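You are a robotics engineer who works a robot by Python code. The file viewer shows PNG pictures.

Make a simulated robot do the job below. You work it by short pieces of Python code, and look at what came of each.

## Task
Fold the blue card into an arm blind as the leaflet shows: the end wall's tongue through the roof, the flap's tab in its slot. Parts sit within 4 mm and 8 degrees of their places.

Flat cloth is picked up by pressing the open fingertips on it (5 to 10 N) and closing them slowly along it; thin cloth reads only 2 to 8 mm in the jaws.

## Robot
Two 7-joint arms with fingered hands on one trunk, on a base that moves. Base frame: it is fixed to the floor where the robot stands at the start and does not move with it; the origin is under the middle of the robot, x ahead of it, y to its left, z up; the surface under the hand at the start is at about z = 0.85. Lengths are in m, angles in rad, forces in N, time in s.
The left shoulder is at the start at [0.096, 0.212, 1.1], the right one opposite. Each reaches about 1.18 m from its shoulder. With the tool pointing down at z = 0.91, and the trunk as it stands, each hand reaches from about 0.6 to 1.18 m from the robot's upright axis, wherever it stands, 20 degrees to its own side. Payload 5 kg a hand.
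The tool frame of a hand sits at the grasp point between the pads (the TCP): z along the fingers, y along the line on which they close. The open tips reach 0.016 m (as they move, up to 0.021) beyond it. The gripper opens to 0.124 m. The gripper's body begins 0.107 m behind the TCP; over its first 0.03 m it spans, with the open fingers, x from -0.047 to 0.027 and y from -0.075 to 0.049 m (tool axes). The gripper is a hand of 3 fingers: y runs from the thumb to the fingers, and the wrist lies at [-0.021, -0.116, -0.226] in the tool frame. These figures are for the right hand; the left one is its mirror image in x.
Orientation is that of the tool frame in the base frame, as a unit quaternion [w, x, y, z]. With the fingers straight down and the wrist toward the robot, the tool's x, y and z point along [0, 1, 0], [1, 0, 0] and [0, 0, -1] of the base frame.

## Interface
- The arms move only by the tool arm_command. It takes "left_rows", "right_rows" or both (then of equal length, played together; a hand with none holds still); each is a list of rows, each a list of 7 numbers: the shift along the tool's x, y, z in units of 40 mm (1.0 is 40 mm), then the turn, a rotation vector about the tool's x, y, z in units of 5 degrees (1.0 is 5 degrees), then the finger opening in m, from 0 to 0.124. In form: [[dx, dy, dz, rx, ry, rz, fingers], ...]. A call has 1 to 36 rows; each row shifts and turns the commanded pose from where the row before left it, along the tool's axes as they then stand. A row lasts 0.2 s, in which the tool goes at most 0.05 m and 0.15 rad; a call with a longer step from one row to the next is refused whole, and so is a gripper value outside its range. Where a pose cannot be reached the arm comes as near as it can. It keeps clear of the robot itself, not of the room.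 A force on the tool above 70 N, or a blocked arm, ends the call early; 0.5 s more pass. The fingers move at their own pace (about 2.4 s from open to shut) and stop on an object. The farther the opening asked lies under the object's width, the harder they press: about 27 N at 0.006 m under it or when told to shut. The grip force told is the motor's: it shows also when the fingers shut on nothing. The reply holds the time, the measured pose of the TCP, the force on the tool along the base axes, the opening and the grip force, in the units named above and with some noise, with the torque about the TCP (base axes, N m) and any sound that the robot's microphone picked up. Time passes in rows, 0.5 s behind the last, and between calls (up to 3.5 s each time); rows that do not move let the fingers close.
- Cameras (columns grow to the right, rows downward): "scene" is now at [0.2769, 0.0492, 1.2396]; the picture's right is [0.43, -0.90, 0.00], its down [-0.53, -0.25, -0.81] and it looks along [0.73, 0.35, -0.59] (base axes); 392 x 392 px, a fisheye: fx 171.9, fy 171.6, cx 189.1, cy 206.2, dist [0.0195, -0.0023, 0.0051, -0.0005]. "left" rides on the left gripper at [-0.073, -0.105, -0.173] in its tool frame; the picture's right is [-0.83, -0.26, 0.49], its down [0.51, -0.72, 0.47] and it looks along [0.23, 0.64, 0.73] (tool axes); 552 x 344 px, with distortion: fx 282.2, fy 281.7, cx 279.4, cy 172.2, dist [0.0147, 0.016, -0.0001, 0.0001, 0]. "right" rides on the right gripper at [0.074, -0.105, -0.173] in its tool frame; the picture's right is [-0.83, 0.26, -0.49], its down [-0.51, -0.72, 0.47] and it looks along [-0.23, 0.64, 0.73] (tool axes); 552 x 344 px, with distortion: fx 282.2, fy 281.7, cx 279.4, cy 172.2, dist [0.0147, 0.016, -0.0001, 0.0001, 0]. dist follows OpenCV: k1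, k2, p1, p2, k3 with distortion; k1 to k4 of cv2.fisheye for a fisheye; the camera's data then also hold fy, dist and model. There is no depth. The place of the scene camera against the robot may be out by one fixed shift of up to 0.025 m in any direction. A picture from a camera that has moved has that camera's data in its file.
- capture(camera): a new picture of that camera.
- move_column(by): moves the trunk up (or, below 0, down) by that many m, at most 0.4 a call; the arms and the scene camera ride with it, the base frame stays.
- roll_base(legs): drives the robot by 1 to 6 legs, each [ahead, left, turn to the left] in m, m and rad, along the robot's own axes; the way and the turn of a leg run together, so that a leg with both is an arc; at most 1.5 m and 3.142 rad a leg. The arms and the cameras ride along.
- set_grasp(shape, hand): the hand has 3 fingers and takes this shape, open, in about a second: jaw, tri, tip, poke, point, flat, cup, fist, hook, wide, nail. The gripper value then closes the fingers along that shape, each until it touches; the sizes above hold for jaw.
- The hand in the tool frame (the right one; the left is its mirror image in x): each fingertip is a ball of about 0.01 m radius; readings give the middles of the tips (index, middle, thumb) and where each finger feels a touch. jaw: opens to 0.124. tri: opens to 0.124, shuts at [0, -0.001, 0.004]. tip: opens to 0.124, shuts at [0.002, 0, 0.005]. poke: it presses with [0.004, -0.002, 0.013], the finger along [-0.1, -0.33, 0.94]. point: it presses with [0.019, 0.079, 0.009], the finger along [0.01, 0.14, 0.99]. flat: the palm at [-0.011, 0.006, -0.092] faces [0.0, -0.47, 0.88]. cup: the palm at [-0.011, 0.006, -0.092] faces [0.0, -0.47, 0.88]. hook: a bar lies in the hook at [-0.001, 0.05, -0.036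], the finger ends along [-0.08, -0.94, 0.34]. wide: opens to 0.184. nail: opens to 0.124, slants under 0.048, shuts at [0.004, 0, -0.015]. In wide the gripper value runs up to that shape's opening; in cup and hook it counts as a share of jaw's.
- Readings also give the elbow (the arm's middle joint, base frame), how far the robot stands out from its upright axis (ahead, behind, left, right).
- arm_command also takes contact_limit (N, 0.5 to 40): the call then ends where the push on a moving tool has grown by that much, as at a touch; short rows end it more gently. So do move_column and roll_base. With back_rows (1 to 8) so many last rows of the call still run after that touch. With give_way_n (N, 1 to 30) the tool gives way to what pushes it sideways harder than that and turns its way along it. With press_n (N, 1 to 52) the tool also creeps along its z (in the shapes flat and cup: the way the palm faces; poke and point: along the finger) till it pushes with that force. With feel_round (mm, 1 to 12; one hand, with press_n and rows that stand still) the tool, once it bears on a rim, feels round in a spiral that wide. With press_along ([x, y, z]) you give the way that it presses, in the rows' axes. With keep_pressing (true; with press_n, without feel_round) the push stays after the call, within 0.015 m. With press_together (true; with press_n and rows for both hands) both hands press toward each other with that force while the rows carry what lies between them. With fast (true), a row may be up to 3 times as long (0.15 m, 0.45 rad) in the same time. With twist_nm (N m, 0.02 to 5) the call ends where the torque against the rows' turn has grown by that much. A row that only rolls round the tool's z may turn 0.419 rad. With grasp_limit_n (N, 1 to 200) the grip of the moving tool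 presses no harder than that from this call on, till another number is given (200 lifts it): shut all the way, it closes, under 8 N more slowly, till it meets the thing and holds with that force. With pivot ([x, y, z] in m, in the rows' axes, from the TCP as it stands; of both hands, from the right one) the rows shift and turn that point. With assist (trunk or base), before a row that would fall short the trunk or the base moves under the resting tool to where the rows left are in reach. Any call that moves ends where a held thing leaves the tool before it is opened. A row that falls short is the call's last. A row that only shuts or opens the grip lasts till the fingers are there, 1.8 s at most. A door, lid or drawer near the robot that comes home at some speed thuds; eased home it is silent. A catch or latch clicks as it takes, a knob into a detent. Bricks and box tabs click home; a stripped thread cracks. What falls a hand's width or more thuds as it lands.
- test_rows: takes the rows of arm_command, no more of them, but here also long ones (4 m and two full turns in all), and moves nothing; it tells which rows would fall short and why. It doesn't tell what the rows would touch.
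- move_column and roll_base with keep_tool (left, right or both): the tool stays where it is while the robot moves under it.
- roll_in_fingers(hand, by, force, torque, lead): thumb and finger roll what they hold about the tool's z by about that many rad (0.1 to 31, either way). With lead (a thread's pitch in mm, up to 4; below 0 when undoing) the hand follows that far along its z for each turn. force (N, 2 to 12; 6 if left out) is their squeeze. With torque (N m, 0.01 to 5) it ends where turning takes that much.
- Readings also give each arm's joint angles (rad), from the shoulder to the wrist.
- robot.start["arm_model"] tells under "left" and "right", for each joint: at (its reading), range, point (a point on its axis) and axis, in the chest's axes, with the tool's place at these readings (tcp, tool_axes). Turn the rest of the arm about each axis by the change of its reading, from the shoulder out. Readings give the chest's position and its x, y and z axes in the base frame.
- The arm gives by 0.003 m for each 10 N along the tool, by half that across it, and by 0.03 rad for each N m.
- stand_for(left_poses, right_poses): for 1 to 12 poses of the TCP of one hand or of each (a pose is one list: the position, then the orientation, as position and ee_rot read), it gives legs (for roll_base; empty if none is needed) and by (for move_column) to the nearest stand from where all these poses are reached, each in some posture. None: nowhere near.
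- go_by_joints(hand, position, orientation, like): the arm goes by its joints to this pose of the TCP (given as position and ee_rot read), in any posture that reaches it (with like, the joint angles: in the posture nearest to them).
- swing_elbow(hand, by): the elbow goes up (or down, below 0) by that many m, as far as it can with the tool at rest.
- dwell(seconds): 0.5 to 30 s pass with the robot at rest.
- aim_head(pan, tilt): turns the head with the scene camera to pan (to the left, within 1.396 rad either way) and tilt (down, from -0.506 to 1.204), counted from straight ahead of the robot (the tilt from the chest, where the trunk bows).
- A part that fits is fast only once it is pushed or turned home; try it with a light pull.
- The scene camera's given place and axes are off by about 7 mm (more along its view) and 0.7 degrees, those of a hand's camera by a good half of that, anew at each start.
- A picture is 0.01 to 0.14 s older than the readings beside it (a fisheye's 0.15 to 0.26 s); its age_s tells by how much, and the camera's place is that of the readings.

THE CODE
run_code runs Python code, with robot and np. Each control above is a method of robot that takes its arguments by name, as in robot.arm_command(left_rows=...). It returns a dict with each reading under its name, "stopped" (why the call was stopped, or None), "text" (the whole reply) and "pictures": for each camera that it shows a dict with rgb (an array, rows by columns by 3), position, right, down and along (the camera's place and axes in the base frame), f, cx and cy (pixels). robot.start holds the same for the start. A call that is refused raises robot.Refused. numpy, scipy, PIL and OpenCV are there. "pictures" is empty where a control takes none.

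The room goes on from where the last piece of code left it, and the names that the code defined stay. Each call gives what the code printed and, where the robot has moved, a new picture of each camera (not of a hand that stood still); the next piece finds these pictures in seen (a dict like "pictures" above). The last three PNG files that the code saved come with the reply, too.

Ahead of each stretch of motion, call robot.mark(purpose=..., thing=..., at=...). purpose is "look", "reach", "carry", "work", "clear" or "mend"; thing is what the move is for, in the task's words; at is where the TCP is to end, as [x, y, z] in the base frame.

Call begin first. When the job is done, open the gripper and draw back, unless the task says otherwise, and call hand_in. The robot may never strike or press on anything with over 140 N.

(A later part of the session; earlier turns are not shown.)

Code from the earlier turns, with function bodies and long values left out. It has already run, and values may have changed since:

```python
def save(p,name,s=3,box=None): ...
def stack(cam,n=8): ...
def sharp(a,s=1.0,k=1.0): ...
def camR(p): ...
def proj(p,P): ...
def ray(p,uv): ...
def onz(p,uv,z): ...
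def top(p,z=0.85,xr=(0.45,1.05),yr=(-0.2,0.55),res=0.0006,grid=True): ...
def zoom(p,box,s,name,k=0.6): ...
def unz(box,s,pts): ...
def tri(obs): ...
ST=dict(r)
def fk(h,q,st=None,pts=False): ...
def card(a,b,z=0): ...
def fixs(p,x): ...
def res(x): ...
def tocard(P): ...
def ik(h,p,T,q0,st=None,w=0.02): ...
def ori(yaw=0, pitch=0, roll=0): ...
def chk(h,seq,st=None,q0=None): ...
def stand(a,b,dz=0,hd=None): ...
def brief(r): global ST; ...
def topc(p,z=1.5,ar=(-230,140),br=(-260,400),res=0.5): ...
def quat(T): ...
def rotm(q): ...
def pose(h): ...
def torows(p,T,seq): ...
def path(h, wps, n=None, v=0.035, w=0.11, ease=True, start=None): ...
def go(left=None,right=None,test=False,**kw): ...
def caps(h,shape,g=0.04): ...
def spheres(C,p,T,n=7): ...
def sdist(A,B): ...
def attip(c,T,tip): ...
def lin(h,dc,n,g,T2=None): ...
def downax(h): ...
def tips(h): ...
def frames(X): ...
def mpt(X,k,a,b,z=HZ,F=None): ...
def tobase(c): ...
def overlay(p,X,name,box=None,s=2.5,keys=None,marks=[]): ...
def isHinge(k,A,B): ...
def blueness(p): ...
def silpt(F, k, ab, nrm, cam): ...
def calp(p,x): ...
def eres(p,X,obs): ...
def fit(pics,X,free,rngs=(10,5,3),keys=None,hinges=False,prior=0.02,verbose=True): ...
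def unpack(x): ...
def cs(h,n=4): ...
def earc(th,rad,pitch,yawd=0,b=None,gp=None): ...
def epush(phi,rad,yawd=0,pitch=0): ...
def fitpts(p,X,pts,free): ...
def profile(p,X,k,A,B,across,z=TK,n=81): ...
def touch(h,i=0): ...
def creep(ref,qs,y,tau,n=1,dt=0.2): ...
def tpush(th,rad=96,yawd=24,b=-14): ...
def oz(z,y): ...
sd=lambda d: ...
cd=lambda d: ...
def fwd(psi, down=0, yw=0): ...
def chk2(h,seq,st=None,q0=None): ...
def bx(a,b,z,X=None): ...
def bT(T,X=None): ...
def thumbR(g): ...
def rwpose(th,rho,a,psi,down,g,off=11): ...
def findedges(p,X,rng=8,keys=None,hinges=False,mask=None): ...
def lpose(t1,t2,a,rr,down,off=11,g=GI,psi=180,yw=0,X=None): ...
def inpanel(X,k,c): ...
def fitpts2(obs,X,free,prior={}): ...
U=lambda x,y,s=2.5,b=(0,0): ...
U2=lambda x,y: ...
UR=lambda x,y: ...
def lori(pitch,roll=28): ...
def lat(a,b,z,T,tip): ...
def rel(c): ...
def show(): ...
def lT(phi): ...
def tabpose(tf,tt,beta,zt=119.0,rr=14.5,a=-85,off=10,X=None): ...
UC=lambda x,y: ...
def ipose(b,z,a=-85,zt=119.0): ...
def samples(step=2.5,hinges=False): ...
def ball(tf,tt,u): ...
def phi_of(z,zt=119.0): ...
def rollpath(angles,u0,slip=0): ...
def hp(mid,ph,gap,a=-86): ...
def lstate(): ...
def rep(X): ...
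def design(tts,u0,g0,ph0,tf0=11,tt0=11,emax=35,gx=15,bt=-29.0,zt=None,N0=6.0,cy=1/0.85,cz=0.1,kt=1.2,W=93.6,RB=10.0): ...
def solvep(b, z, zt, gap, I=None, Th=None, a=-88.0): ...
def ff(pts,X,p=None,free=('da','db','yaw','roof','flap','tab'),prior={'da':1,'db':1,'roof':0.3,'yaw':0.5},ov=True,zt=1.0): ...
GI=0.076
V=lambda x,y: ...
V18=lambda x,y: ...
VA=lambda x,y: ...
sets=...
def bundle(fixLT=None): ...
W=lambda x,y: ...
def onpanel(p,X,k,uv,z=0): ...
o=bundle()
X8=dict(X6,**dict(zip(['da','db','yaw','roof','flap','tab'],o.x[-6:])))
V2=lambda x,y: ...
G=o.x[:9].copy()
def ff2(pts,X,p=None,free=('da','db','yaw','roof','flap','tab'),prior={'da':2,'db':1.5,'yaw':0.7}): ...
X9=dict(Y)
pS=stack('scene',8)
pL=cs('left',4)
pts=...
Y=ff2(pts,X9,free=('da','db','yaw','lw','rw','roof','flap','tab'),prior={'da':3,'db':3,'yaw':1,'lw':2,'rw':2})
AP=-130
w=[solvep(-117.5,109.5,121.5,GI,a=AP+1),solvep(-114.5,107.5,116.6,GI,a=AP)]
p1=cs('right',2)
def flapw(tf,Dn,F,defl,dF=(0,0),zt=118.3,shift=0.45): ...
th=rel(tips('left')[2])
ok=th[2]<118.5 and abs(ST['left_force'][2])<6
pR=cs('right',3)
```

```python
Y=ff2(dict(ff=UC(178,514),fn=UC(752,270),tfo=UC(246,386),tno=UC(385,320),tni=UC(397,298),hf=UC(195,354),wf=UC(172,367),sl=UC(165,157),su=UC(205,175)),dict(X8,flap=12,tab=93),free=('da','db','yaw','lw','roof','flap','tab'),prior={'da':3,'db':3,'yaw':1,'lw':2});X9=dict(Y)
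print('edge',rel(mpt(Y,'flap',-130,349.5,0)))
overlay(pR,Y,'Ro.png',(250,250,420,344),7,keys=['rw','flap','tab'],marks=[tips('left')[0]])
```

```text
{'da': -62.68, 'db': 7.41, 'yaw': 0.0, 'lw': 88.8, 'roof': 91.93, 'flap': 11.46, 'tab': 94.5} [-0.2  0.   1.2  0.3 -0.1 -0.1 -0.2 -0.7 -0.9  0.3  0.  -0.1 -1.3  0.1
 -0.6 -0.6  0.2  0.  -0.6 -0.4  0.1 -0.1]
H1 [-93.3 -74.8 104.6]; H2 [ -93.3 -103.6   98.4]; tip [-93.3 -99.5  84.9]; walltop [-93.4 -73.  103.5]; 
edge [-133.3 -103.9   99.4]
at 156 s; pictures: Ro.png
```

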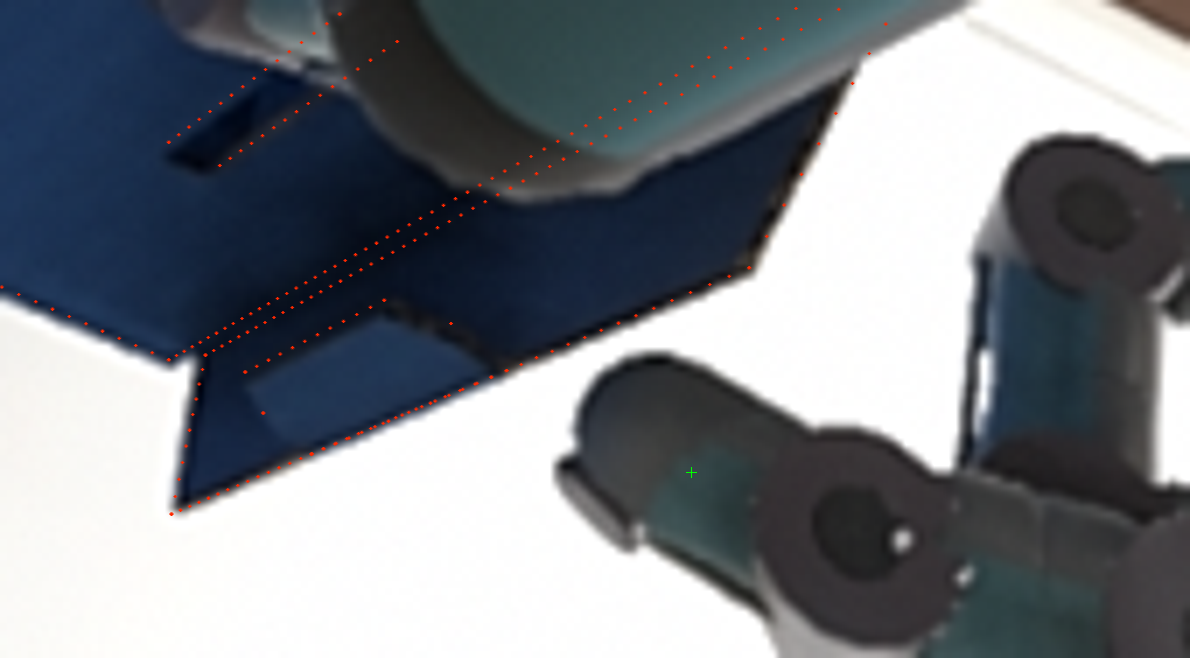

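```python
def flapw(tf,Dn,F,defl,dF=(0,0),zt=120.0,shift=0.45,zo=1.0,hb=-74.8):
    Fb=F*sd(Dn-8);h=np.array([hb+shift*Fb,104.8+zo]);e=np.array([-cd(tf),-sd(tf)]);n=np.array([-sd(tf),cd(tf)])
    if Dn>=tf: c=h+29.5*e+n+9.7*np.array([-sd(Dn),cd(Dn)])
    else: c=h+(29.5-9.7*np.radians(tf-Dn))*e+10.7*n
    print('ball',np.round(c,1),end=' ')
    return solvep(c[0]+0.4*dF[0],c[1]-0.35*dF[1],zt-0.35*dF[1],GI,I=(0.4,47.6+defl,4.5),Th=(-0.4,-49,3.9),a=AP)
ws=[flapw(13,54,0.5,0.3),flapw(27,58,3.6,2.6,(2.6,0)),flapw(45,63,6.3,4.8,(5.2,0.5))]
robot.mark(purpose='work',thing="flap",at=list(map(float,ws[-1][0])))
r=go(left=path('left',ws,n=7));lstate();print(ST['right_wrist_torque'])
pR=cs('right',3);zoom(pR,(250,250,420,344),7,'R.png')
```

```text
ball [-111.5  105.8] plan phi 8.6 mid [-130.3  -63.4  112.6] thumb [-130.2  -15.6  120. ]
ball [-108.5   98.4] plan phi 12.7 mid [-130.3  -57.8  109.2] thumb [-130.1  -10.6  120. ]
ball [-102.7   90.1] plan phi 17.4 mid [-130.2  -49.9  105.3] thumb [-130.1   -3.7  119.8]
t 158.3 stopped: None
  left card [-192.5  -42.2  108.7] F [-1.  -4.5  4.5] gap 0.0782 grip 4.5 q [ 2.65  0.4  -1.96  1.71  1.7  -0.83 -0.49]
  right card [-197.6  -63.3   48.3] F [ 0.8  4.9 -0.9] gap 0.0016 grip 27.0 q [ 1.77  1.02 -1.44  2.15 -0.29 -0.43  0.07]
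  | left_fingertips: [[-0.0002, 0.0513, 0.0051], [0.0118, -0.004, -0.0644], [0.001, -0.0458, 0.0031]]
  | left_touch: [[-0.0007, 0.0441, 0.0081], -, [-0.0038, -0.0523, 0.0151]]
  | right_fingertips: [[0.0052, 0.008, 0.0043], [-0.0156, 0.0085, 0.0048], [-0.0006, -0.0082, 0.0013]]
  | right_touch: [[0.0046, 0.0007, 0.0027], [-0.0151, 0.002, 0.0041], [-0.0007, 0.001, 0.0029]]
  | left joints allow a turn about the tool's z of: [2.793, -3.142]
t 158.3 mid [-131.3  -51.6  104.6] phi 16.6 gap 0.0782 grip 4.5 F [-1.  -4.5  4.5] tips tool [[-0.1, 51.3, 5.1], [1.0, -45.8, 3.1]]
L tips [array([-130.8, -101. ,   88.7]), array([-152.5,  -68.1,  169.1]), array([-130.7,   -9. ,  119.6])] touch [array([-129.9,  -93.3,   88. ]), None, array([-129.3,    1. ,  109.2])]
[0.0, 0.04, 0.02]
at 158 s; pictures: scene, left, R.png
```

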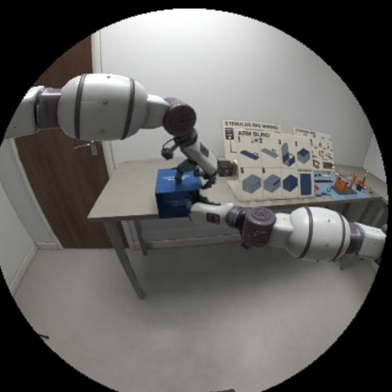

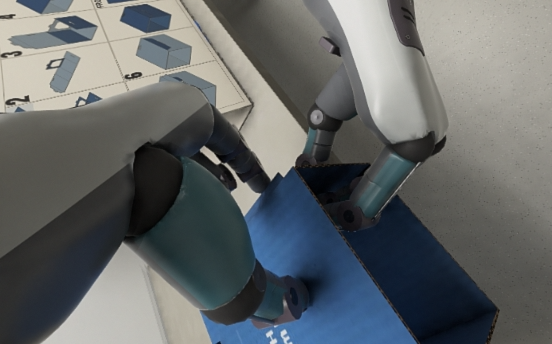

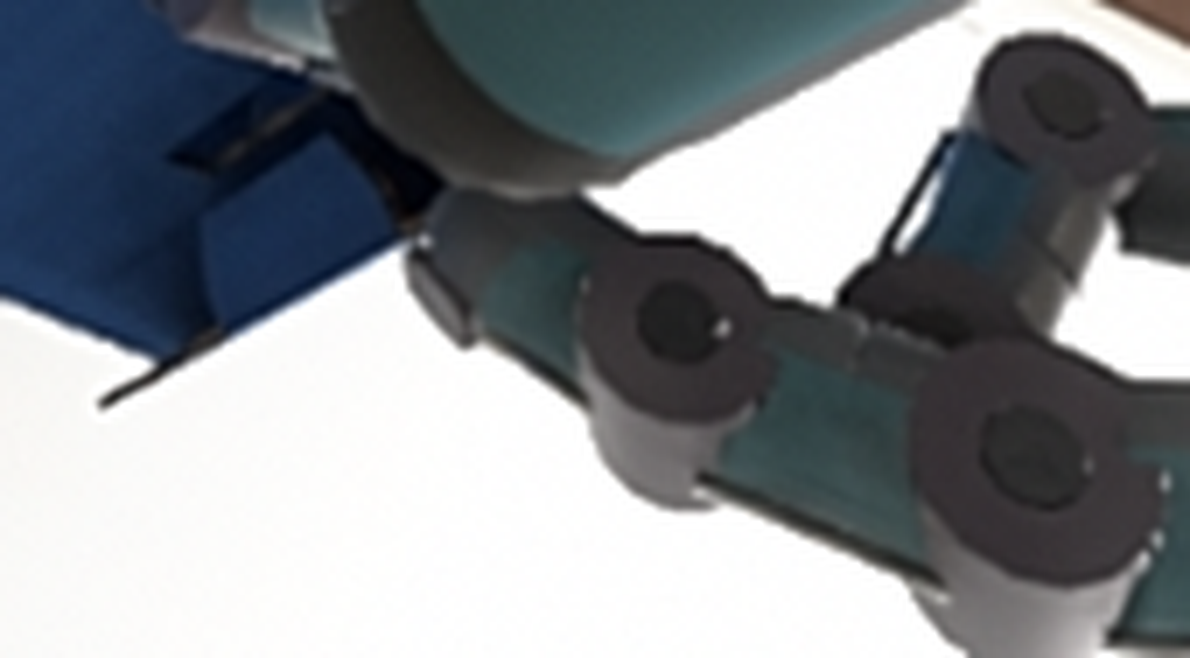

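```python
zoom(pR,(258,255,322,312),18,'R2.png',k=0.8)
Y=ff2(dict(ff=UC(100,407),tfo=UC(197,220),tno=UC(322,135),rf=UC(222,333),rn=UC(400,233),wf=UC(162,365),sl=UC(165,157),su=UC(205,177)),dict(X9,flap=45,tab=93),free=('da','db','yaw','lw','roof','flap','tab'),prior={'da':1.5,'db':3,'yaw':1,'lw':1.5,'roof':1.5});X10=dict(Y)
print('edge',rel(mpt(Y,'flap',-130,349.5,0)))
overlay(pR,Y,'Ro.png',(250,250,420,344),7,keys=['rw','flap','tab'],marks=[tips('left')[0]])
pS=stack('scene',8);zoom(pS,(145,155,225,225),14,'S.png')
```

```text
{'da': -62.36, 'db': 8.97, 'yaw': -0.15, 'lw': 88.68, 'roof': 91.93, 'flap': 49.08, 'tab': 92.79} [-0.6 -0.4 -0.2  0.   0.2 -0.1  0.6 -0.4 -0.   0.7  0.1  0.7 -0.5 -0.4
  0.4 -0.1  0.1  0.3 -0.1 -0.   0. ]
H1 [-93.2 -73.  104.9]; H2 [-93.2 -92.1  82.4]; tip [-93.2 -80.9  73.8]; walltop [-93.2 -71.4 103.5]; 
edge [-133.2  -92.8   83.1]
at 158 s; pictures: R2.png, Ro.png, S.png
```

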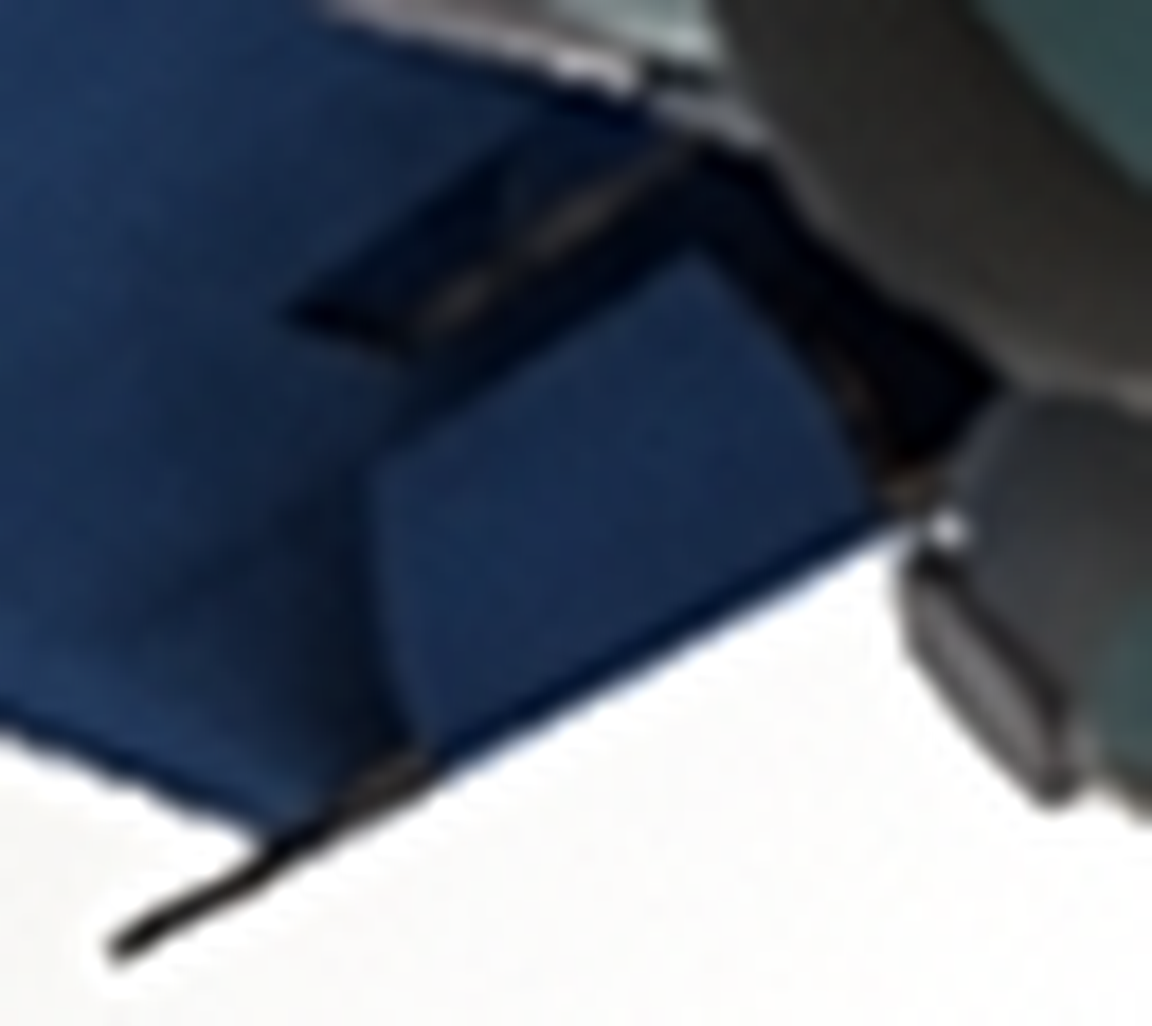

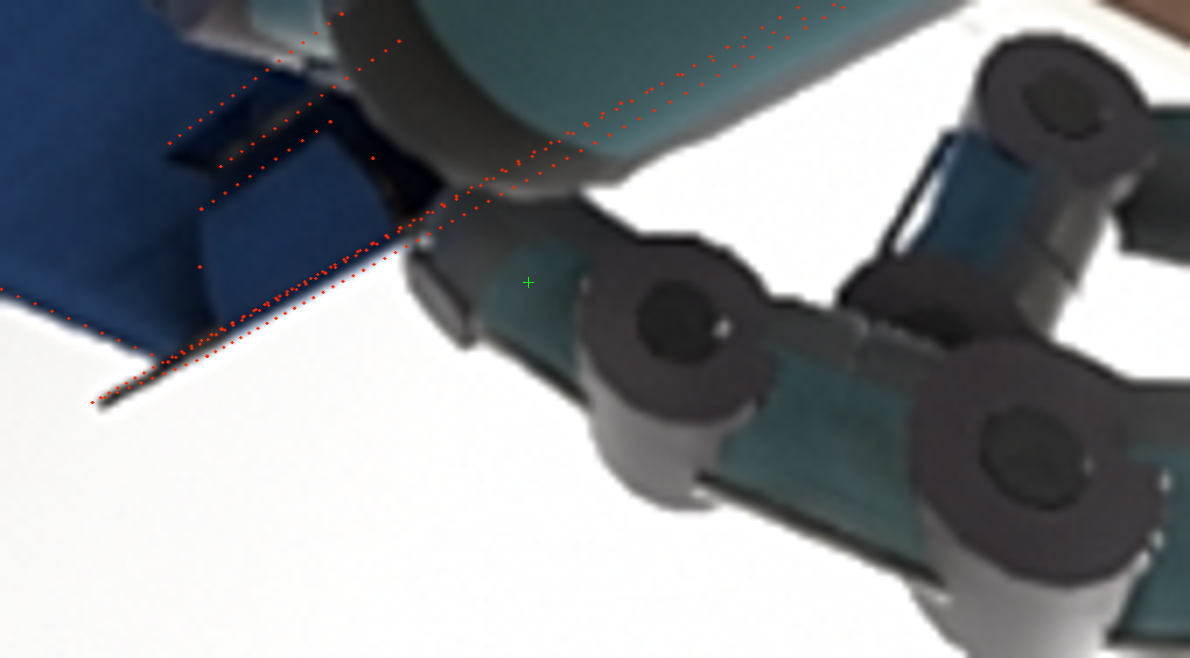

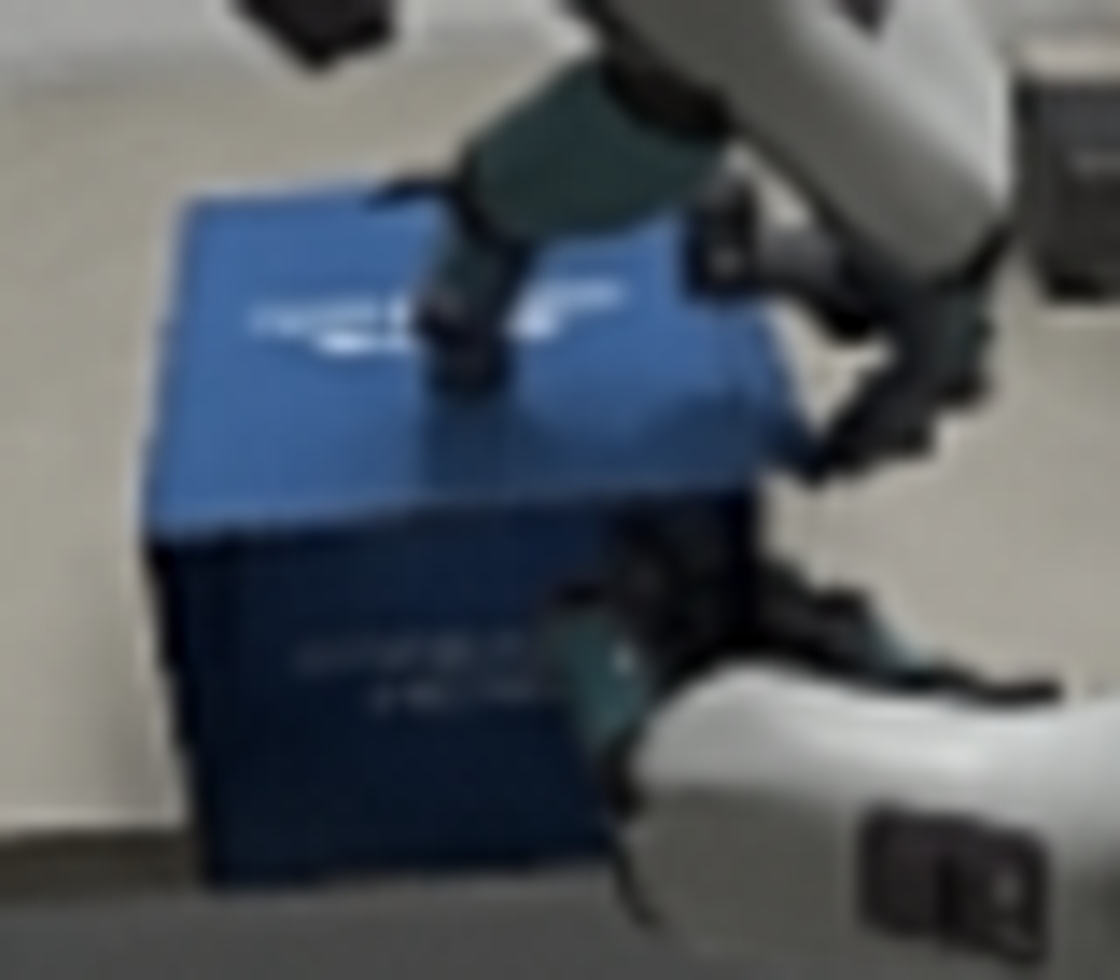

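```python
ft=np.array(ST['left_fingertips'])*1000
w=solvep(-101+7.9+2.0,88.7-6.0,119.4,GI,I=ft[0]+(0,2.5,0),Th=ft[2],a=-130.5)
robot.mark(purpose='work',thing="flap",at=list(map(float,w[0])))
r=go(left=path('left',[w],n=5));lstate();print(ST['right_wrist_torque'])
pR=cs('right',4);zoom(pR,(250,250,420,344),7,'R.png');zoom(pR,(256,250,320,307),18,'R2.png',k=0.8)
```

```text
plan phi 20.5 mid [-130.5  -40.3  102.1] thumb [-129.5    1.5  119.4]
t 159.8 stopped: None
  left card [-193.2  -30.9  106.8] F [-1.5 -5.7  4.8] gap 0.0776 grip 4.8 q [ 2.66  0.4  -1.97  1.71  1.69 -0.86 -0.52]
  right card [-197.7  -63.    48.6] F [1.7 5.1 0.9] gap 0.0026 grip 27.4 q [ 1.78  1.02 -1.44  2.15 -0.29 -0.43  0.07]
  | left_fingertips: [[0.0001, 0.0492, 0.0052], [0.0122, -0.0036, -0.0681], [0.0019, -0.0423, 0.0027]]
  | left_touch: [[-0.0018, 0.0424, 0.009], -, [-0.0017, -0.047, 0.0145]]
  | right_fingertips: [[0.0052, 0.008, 0.0043], [-0.0155, 0.0098, 0.004], [-0.0006, -0.0082, 0.0013]]
  | right_touch: [[0.0054, 0.0021, 0.0033], [-0.0154, 0.0009, 0.0036], [-0.0008, 0.0002, 0.0018]]
  | left joints allow a turn about the tool's z of: [2.618, -3.142]
t 159.8 mid [-131.9  -40.2  102.9] phi 19.3 gap 0.0776 grip 4.8 F [-1.5 -5.7  4.8] tips tool [[0.1, 49.2, 5.1], [1.9, -42.3, 2.7]]
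L tips [array([-132. ,  -86.8,   85.4]), array([-155.4,  -60.7,  169.6]), array([-130. ,   -1.9,  119.5])] touch [array([-131.7,  -79. ,   83.7]), None, array([-127.6,    6.6,  109.6])]
[0.0, 0.02, 0.0]
at 160 s; pictures: scene, left, R.png, R2.png
```

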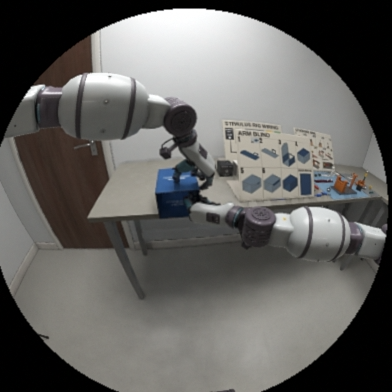

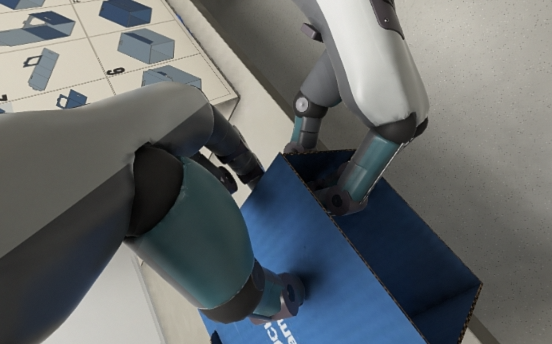

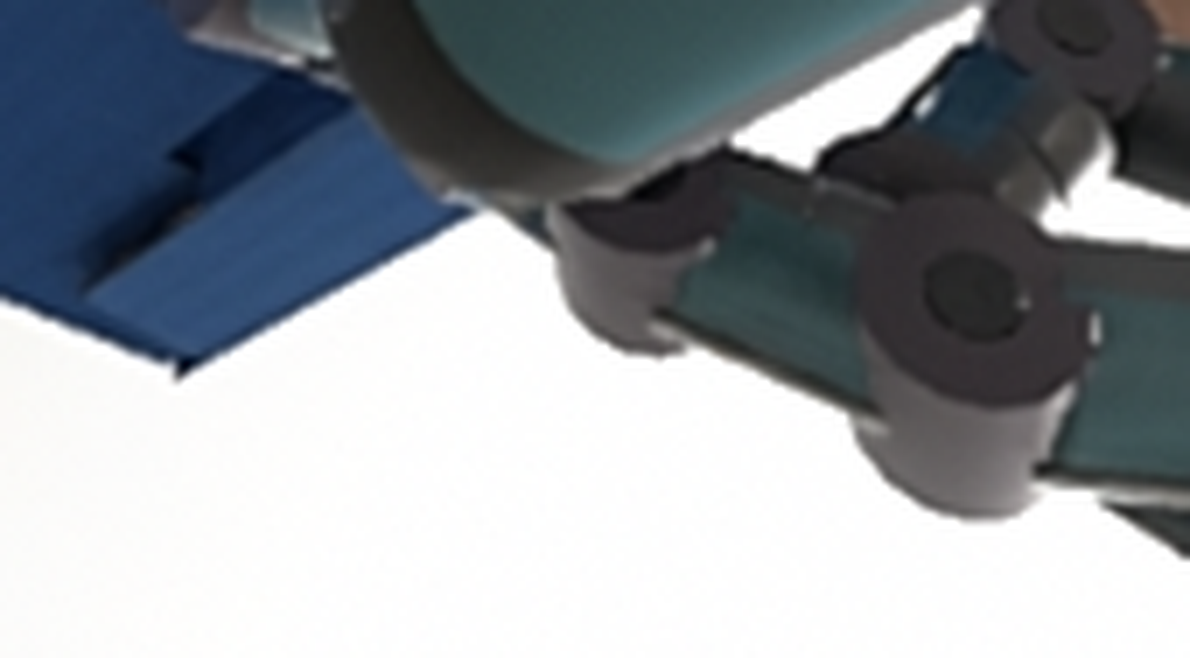

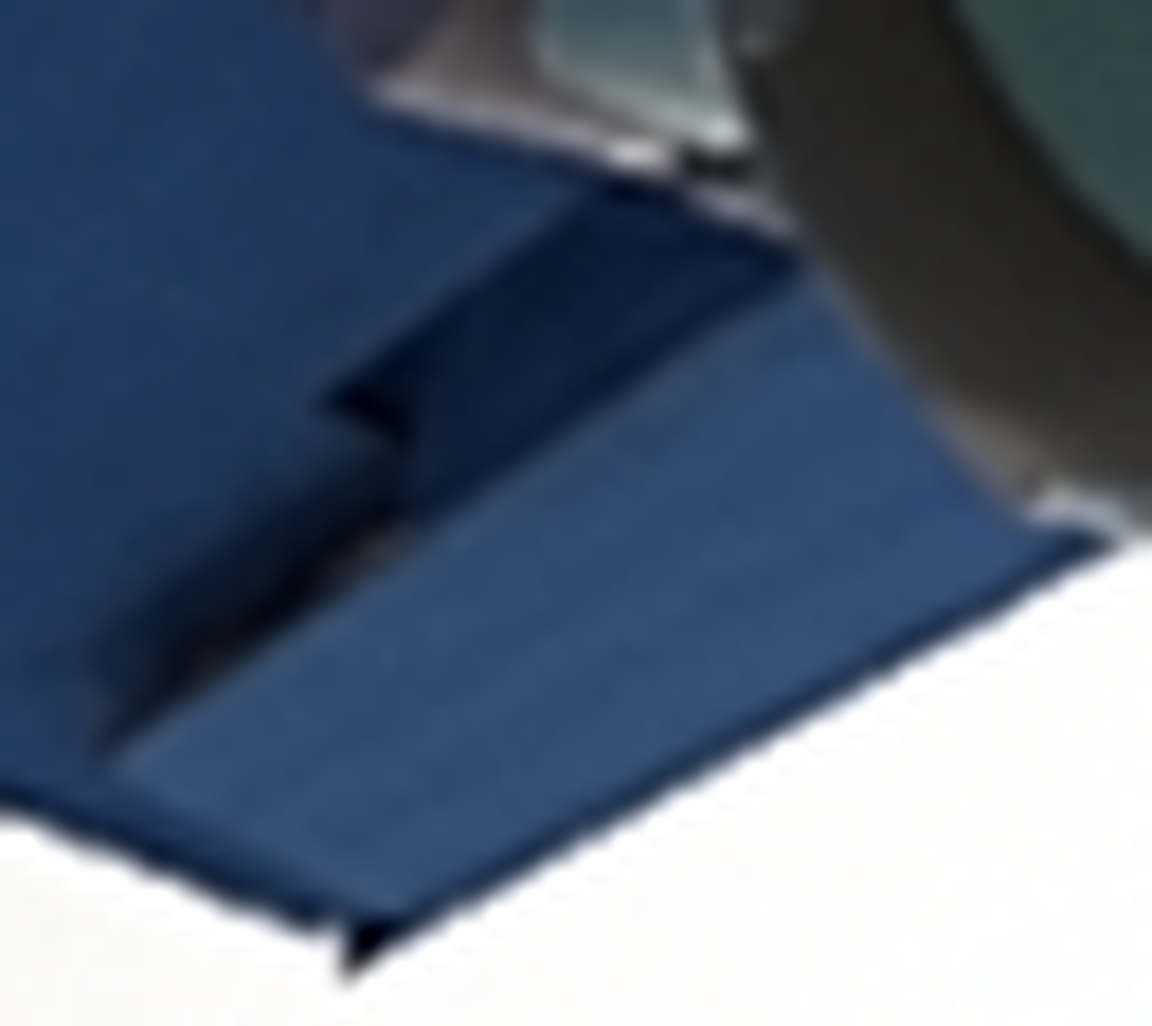

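```python
print([l for l in r['text'].split('\n') if not l.startswith(('left_','right_','chest','head','stands','robot','trunk'))])
V3=lambda x,y:U(x,y,18,(256,250))
pts=dict(ff=V3(105,768),rf=V3(418,545),wf=V3(315,945),roof=V3(345,990),sl=V3(320,405))
Y=ff2(pts,dict(X10,flap=78),free=('da','db','yaw','lw','roof','flap'),prior={'da':1.5,'db':3,'yaw':0.7,'lw':1.5,'roof':1.5});X11=dict(Y)
overlay(pR,Y,'Ro.png',(256,250,320,307),18,keys=['rw','roof','flap','tab'])
pL=cs('left',4);zoom(pL,(180,120,500,344),4,'L.png')
```

```text
['time_s: 159.8', "left joints allow a turn about the tool's z of: [2.618, -3.142]"]
{'da': -63.82, 'db': 8.76, 'yaw': 0.01, 'lw': 89.22, 'roof': 91.22, 'flap': 80.53} [-0.  -0.2  0.5  0.2 -0.   0.4 -0.6 -0.1 -0.5 -0.4 -0.5 -0.   0.1  0.2
 -0.2]
H1 [-94.5 -74.2 105.4]; H2 [-94.5 -78.8  76.2]; tip [-94.5 -64.8  74.7]; walltop [-94.5 -71.6 103.5];
at 160 s; pictures: Ro.png, L.png
```

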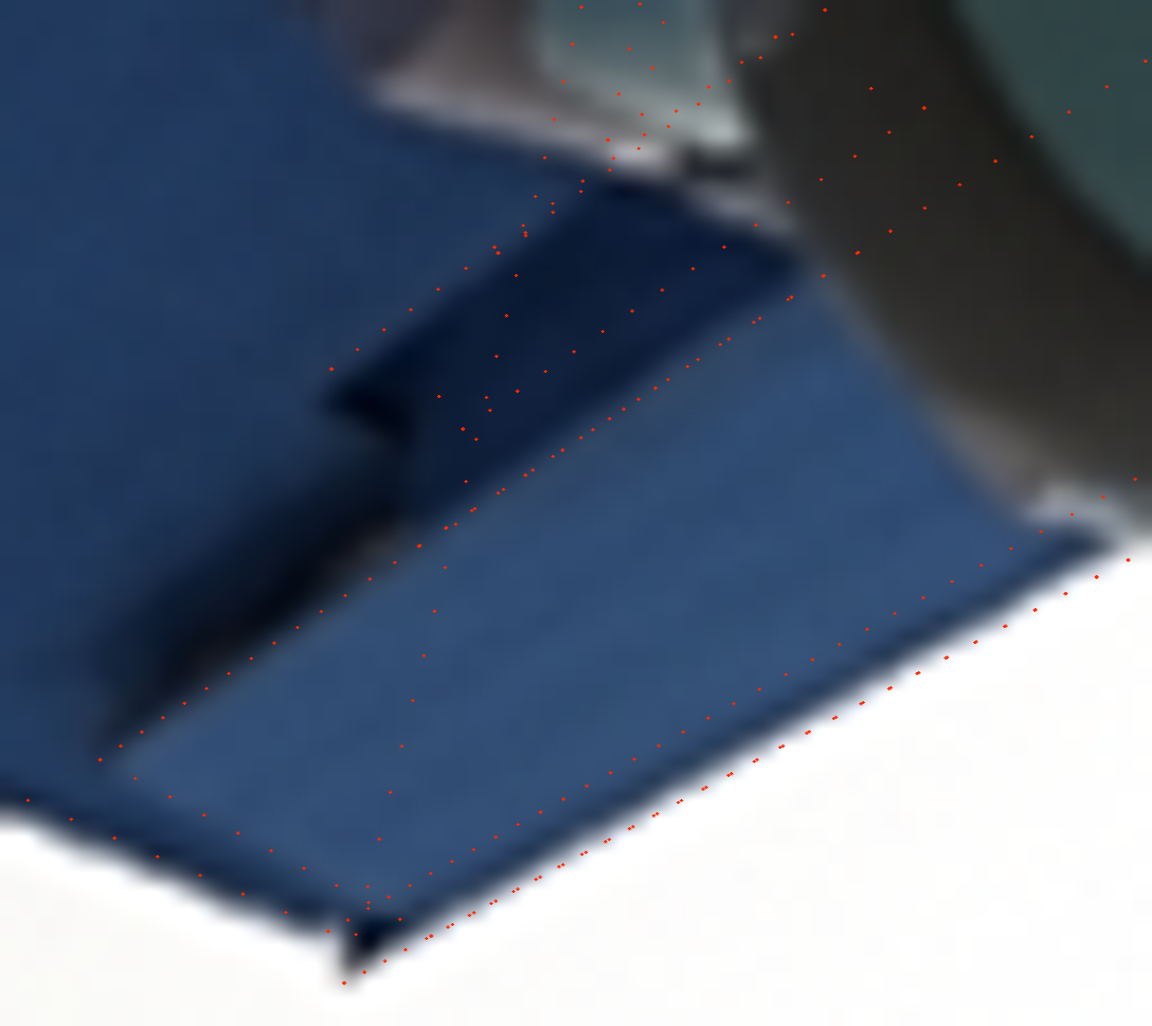

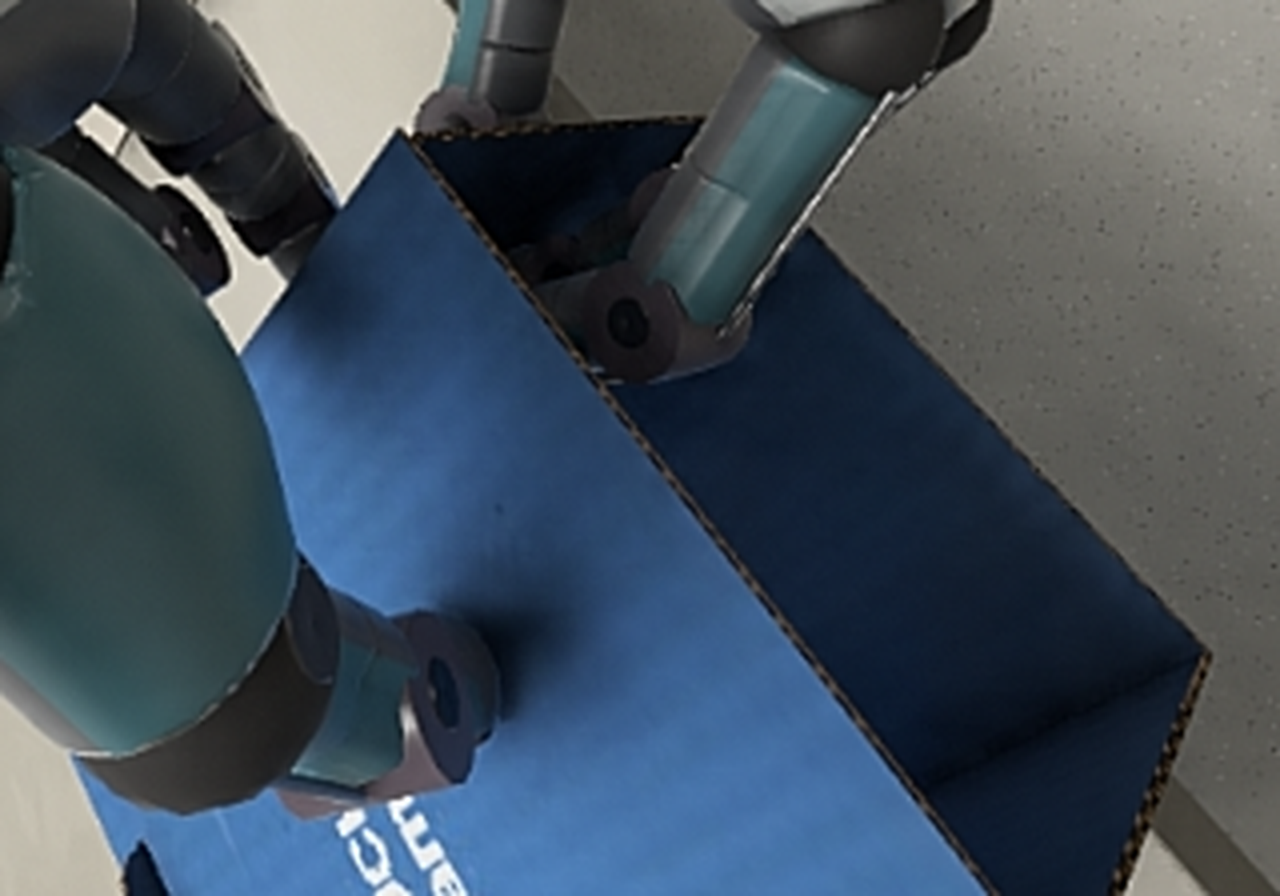

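```python
def snd(r): print('SOUND/other:',[l for l in r['text'].split('\n') if not l.startswith(('left_','right_','chest','head','stands','robot','trunk','left joints','right joints'))])
p,T=pose('left');d=bx(0,7,-0.7)-bx(0,0,0)
robot.mark(purpose='work',thing="flap's tab into its slot",at=list(map(float,p+d)))
seq=path('left',[(p+d,T,GI)],n=4);seq+=[seq[-1]]*2
r=go(left=seq);snd(r);lstate();print(ST['right_wrist_torque'])
pR=cs('right',4);zoom(pR,(256,250,320,307),18,'R2.png',k=0.8)
```

```text
t 161.0 stopped: None
  left card [-192.7  -26.5  106.6] F [-1.7 -8.9  6.7] gap 0.0783 grip 4.5 q [ 2.65  0.42 -1.96  1.71  1.69 -0.86 -0.53]
  right card [-199.3  -63.2   49.3] F [1.1 7.8 1.4] gap 0.0026 grip 27.2 q [ 1.78  1.02 -1.44  2.15 -0.29 -0.43  0.07]
  | left_mean force: [-4.49, -7.82, 6.68]
  | left_fingertips: [[0.0009, 0.0518, 0.0046], [0.0122, -0.0036, -0.0681], [0.0029, -0.0425, 0.0038]]
  | left_touch: [[-0.0009, 0.0435, 0.0071], -, [-0.0016, -0.0471, 0.0158]]
  | right_mean force: [2.92, 7.04, 1.79]
  | right_fingertips: [[0.0052, 0.008, 0.0043], [-0.0155, 0.0098, 0.004], [-0.0006, -0.0082, 0.0013]]
  | right_touch: [[0.0057, 0.0021, 0.0028], [-0.0165, 0.0014, 0.0041], [-0.0008, -0.0004, 0.0018]]
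  | left joints allow a turn about the tool's z of: [2.618, -3.142]
  | heard: click
SOUND/other: ['time_s: 161.0', 'heard: click']
t 161.0 mid [-131.4  -35.8  102.7] phi 19.5 gap 0.0783 grip 4.5 F [-1.7 -8.9  6.7] tips tool [[0.9, 51.8, 4.6], [2.9, -42.5, 3.8]]
L tips [array([-131.2,  -85.1,   85.1]), array([-154.9,  -56.5,  169.3]), array([-128.1,    2.8,  119. ])] touch [array([-131.4,  -76.3,   85.1]), None, array([-126.3,   11.5,  108.7])]
[0.05, 0.02, 0.03]
at 161 s; pictures: scene, left, R2.png
```

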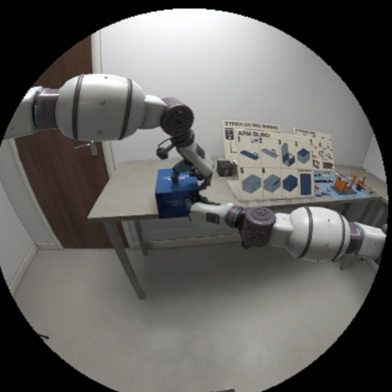

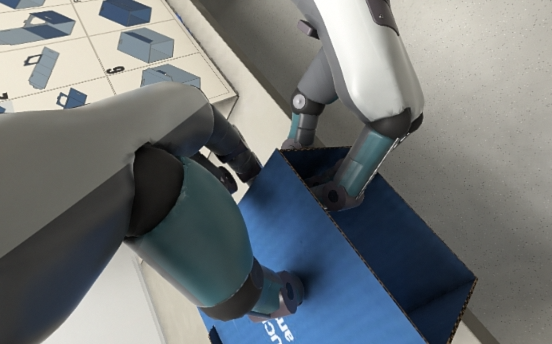

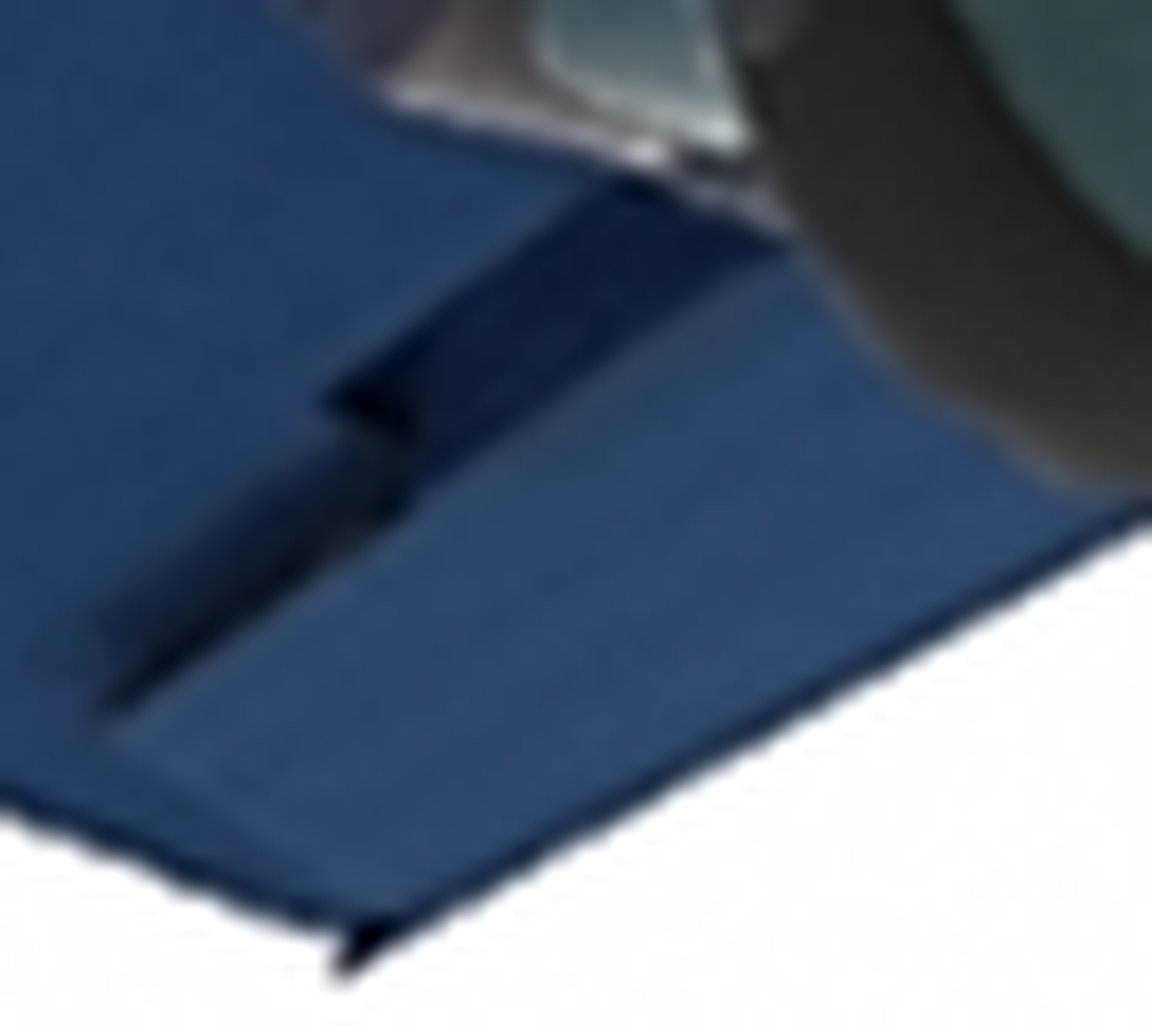

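```python
pts=dict(ff=V3(100,732),rf=V3(418,520),wf=V3(330,945),roof=V3(338,988),sl=V3(320,402))
Y=ff2(pts,dict(X11,flap=84),free=('da','db','yaw','lw','roof','flap'),prior={'da':1.5,'db':3,'yaw':0.7,'lw':1.5,'roof':1.5});X12=dict(Y)
overlay(pR,Y,'Ro.png',(256,250,320,307),18,keys=['rw','roof','flap','tab'])
pL=cs('left',4);zoom(pL,(180,120,500,344),4,'L.png')
```

```text
{'da': -68.02, 'db': 8.94, 'yaw': 0.26, 'lw': 89.3, 'roof': 91.22, 'flap': 83.28} [ 0.   0.2  0.3 -0.1 -1.   0.2 -0.5 -0.1 -0.6 -0.6 -1.4  0.   0.2  0.
 -0. ]
H1 [-98.4 -74.2 105.2]; H2 [-98.3 -77.4  75.9]; tip [-98.4 -63.3  75. ]; walltop [-98.4 -71.4 103.5];
at 161 s; pictures: Ro.png, L.png
```

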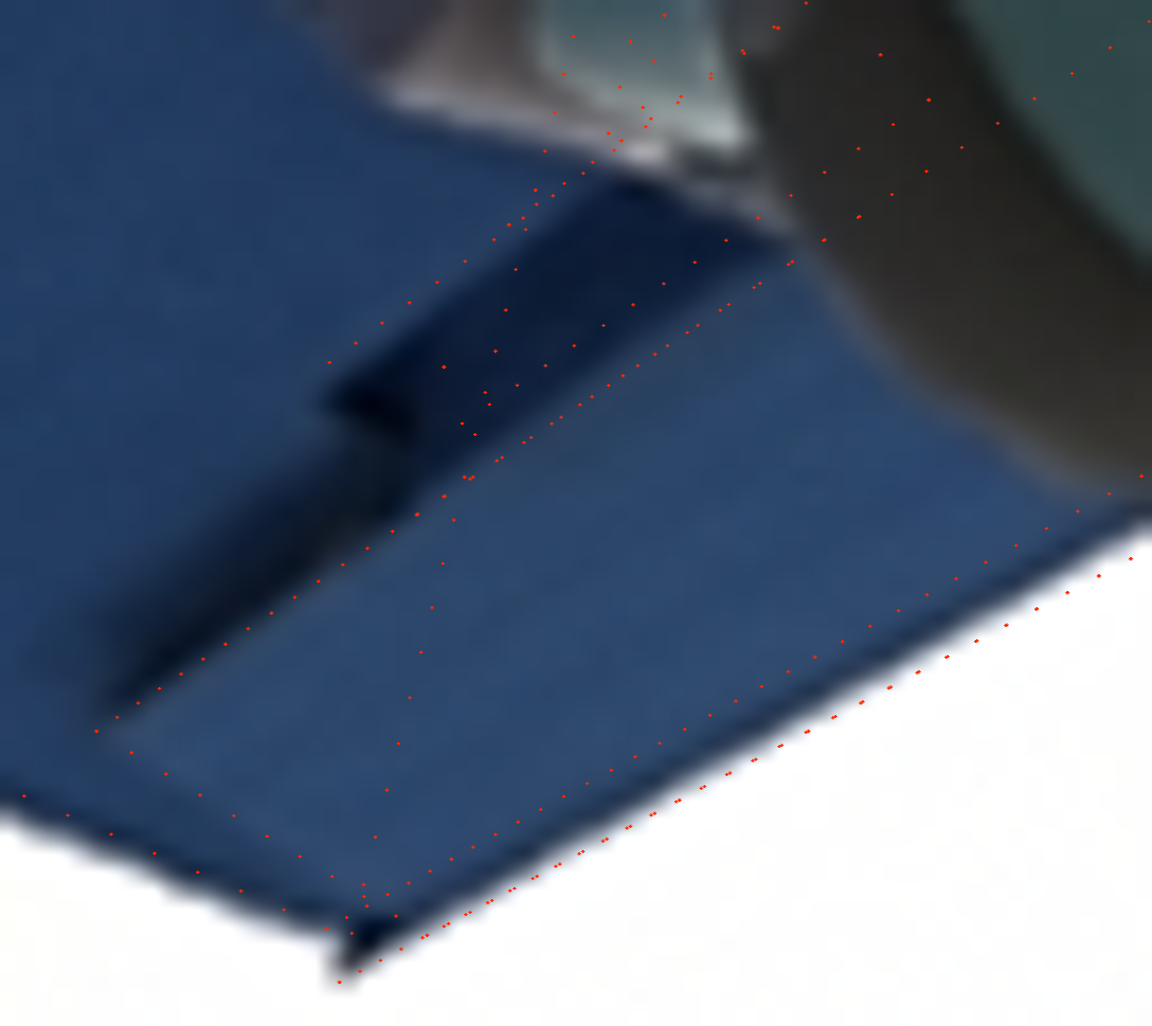

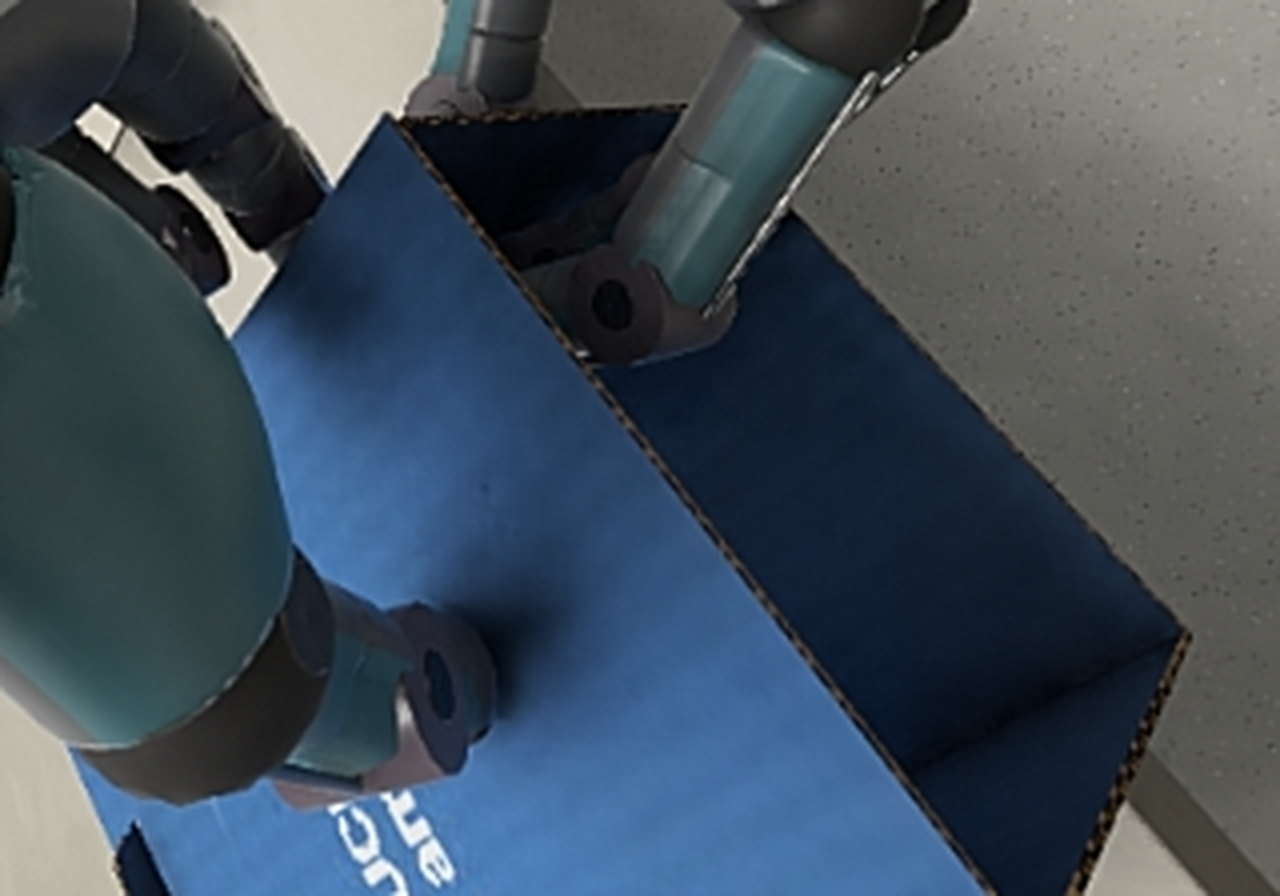

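```python
p,T=pose('left');d=bx(-2.0,6.5,0.3)-bx(0,0,0)
robot.mark(purpose='work',thing="flap's tab into its slot",at=list(map(float,p+d)))
seq=path('left',[(p+d,T,GI)],n=4);seq+=[seq[-1]]*6
r=go(left=seq);snd(r);lstate();print(ST['right_wrist_torque'])
pR=cs('right',4);zoom(pR,(256,250,320,307),18,'R2.png',k=0.8)
pL=cs('left',4);zoom(pL,(180,120,500,344),4,'L.png')
```

```text
t 163.1 stopped: None
  left card [-192.8  -20.3  105.8] F [ 0.9 -9.8  5.7] gap 0.0795 grip 5.1 q [ 2.66  0.43 -1.96  1.72  1.69 -0.87 -0.53]
  right card [-200.   -61.6   49.1] F [-0.8  9.7  0.3] gap 0.0027 grip 26.5 q [ 1.78  1.02 -1.44  2.15 -0.29 -0.43  0.07]
  | left_mean force: [-1.65, -9.8, 5.24]
  | left_fingertips: [[0.0011, 0.0528, 0.005], [0.0122, -0.0036, -0.0681], [0.0029, -0.0425, 0.0038]]
  | left_touch: [[-0.0005, 0.047, 0.007], -, [-0.0021, -0.0464, 0.016]]
  | right_mean force: [1.95, 8.06, 1.1]
  | right_fingertips: [[0.0052, 0.008, 0.0043], [-0.0155, 0.0098, 0.004], [-0.0006, -0.0082, 0.0013]]
  | right_touch: [[0.0056, 0.0017, 0.0032], [-0.0165, 0.0016, 0.0036], [-0.0005, -0.0004, 0.0017]]
  | left joints allow a turn about the tool's z of: [2.618, -3.142]
SOUND/other: ['time_s: 163.1']
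t 163.1 mid [-131.6  -29.5  102. ] phi 19.4 gap 0.0795 grip 5.1 F [ 0.9 -9.8  5.7] tips tool [[1.2, 52.8, 5.0], [3.0, -42.5, 3.8]]
L tips [array([-131. ,  -79.7,   83.8]), array([-154.9,  -50.2,  168.7]), array([-128.2,    9.2,  118.3])] touch [array([-131.4,  -73.4,   83.4]), None, array([-126.8,   17.3,  107.3])]
[0.05, 0.04, 0.02]
at 163 s; pictures: scene, left, R2.png, L.png
```

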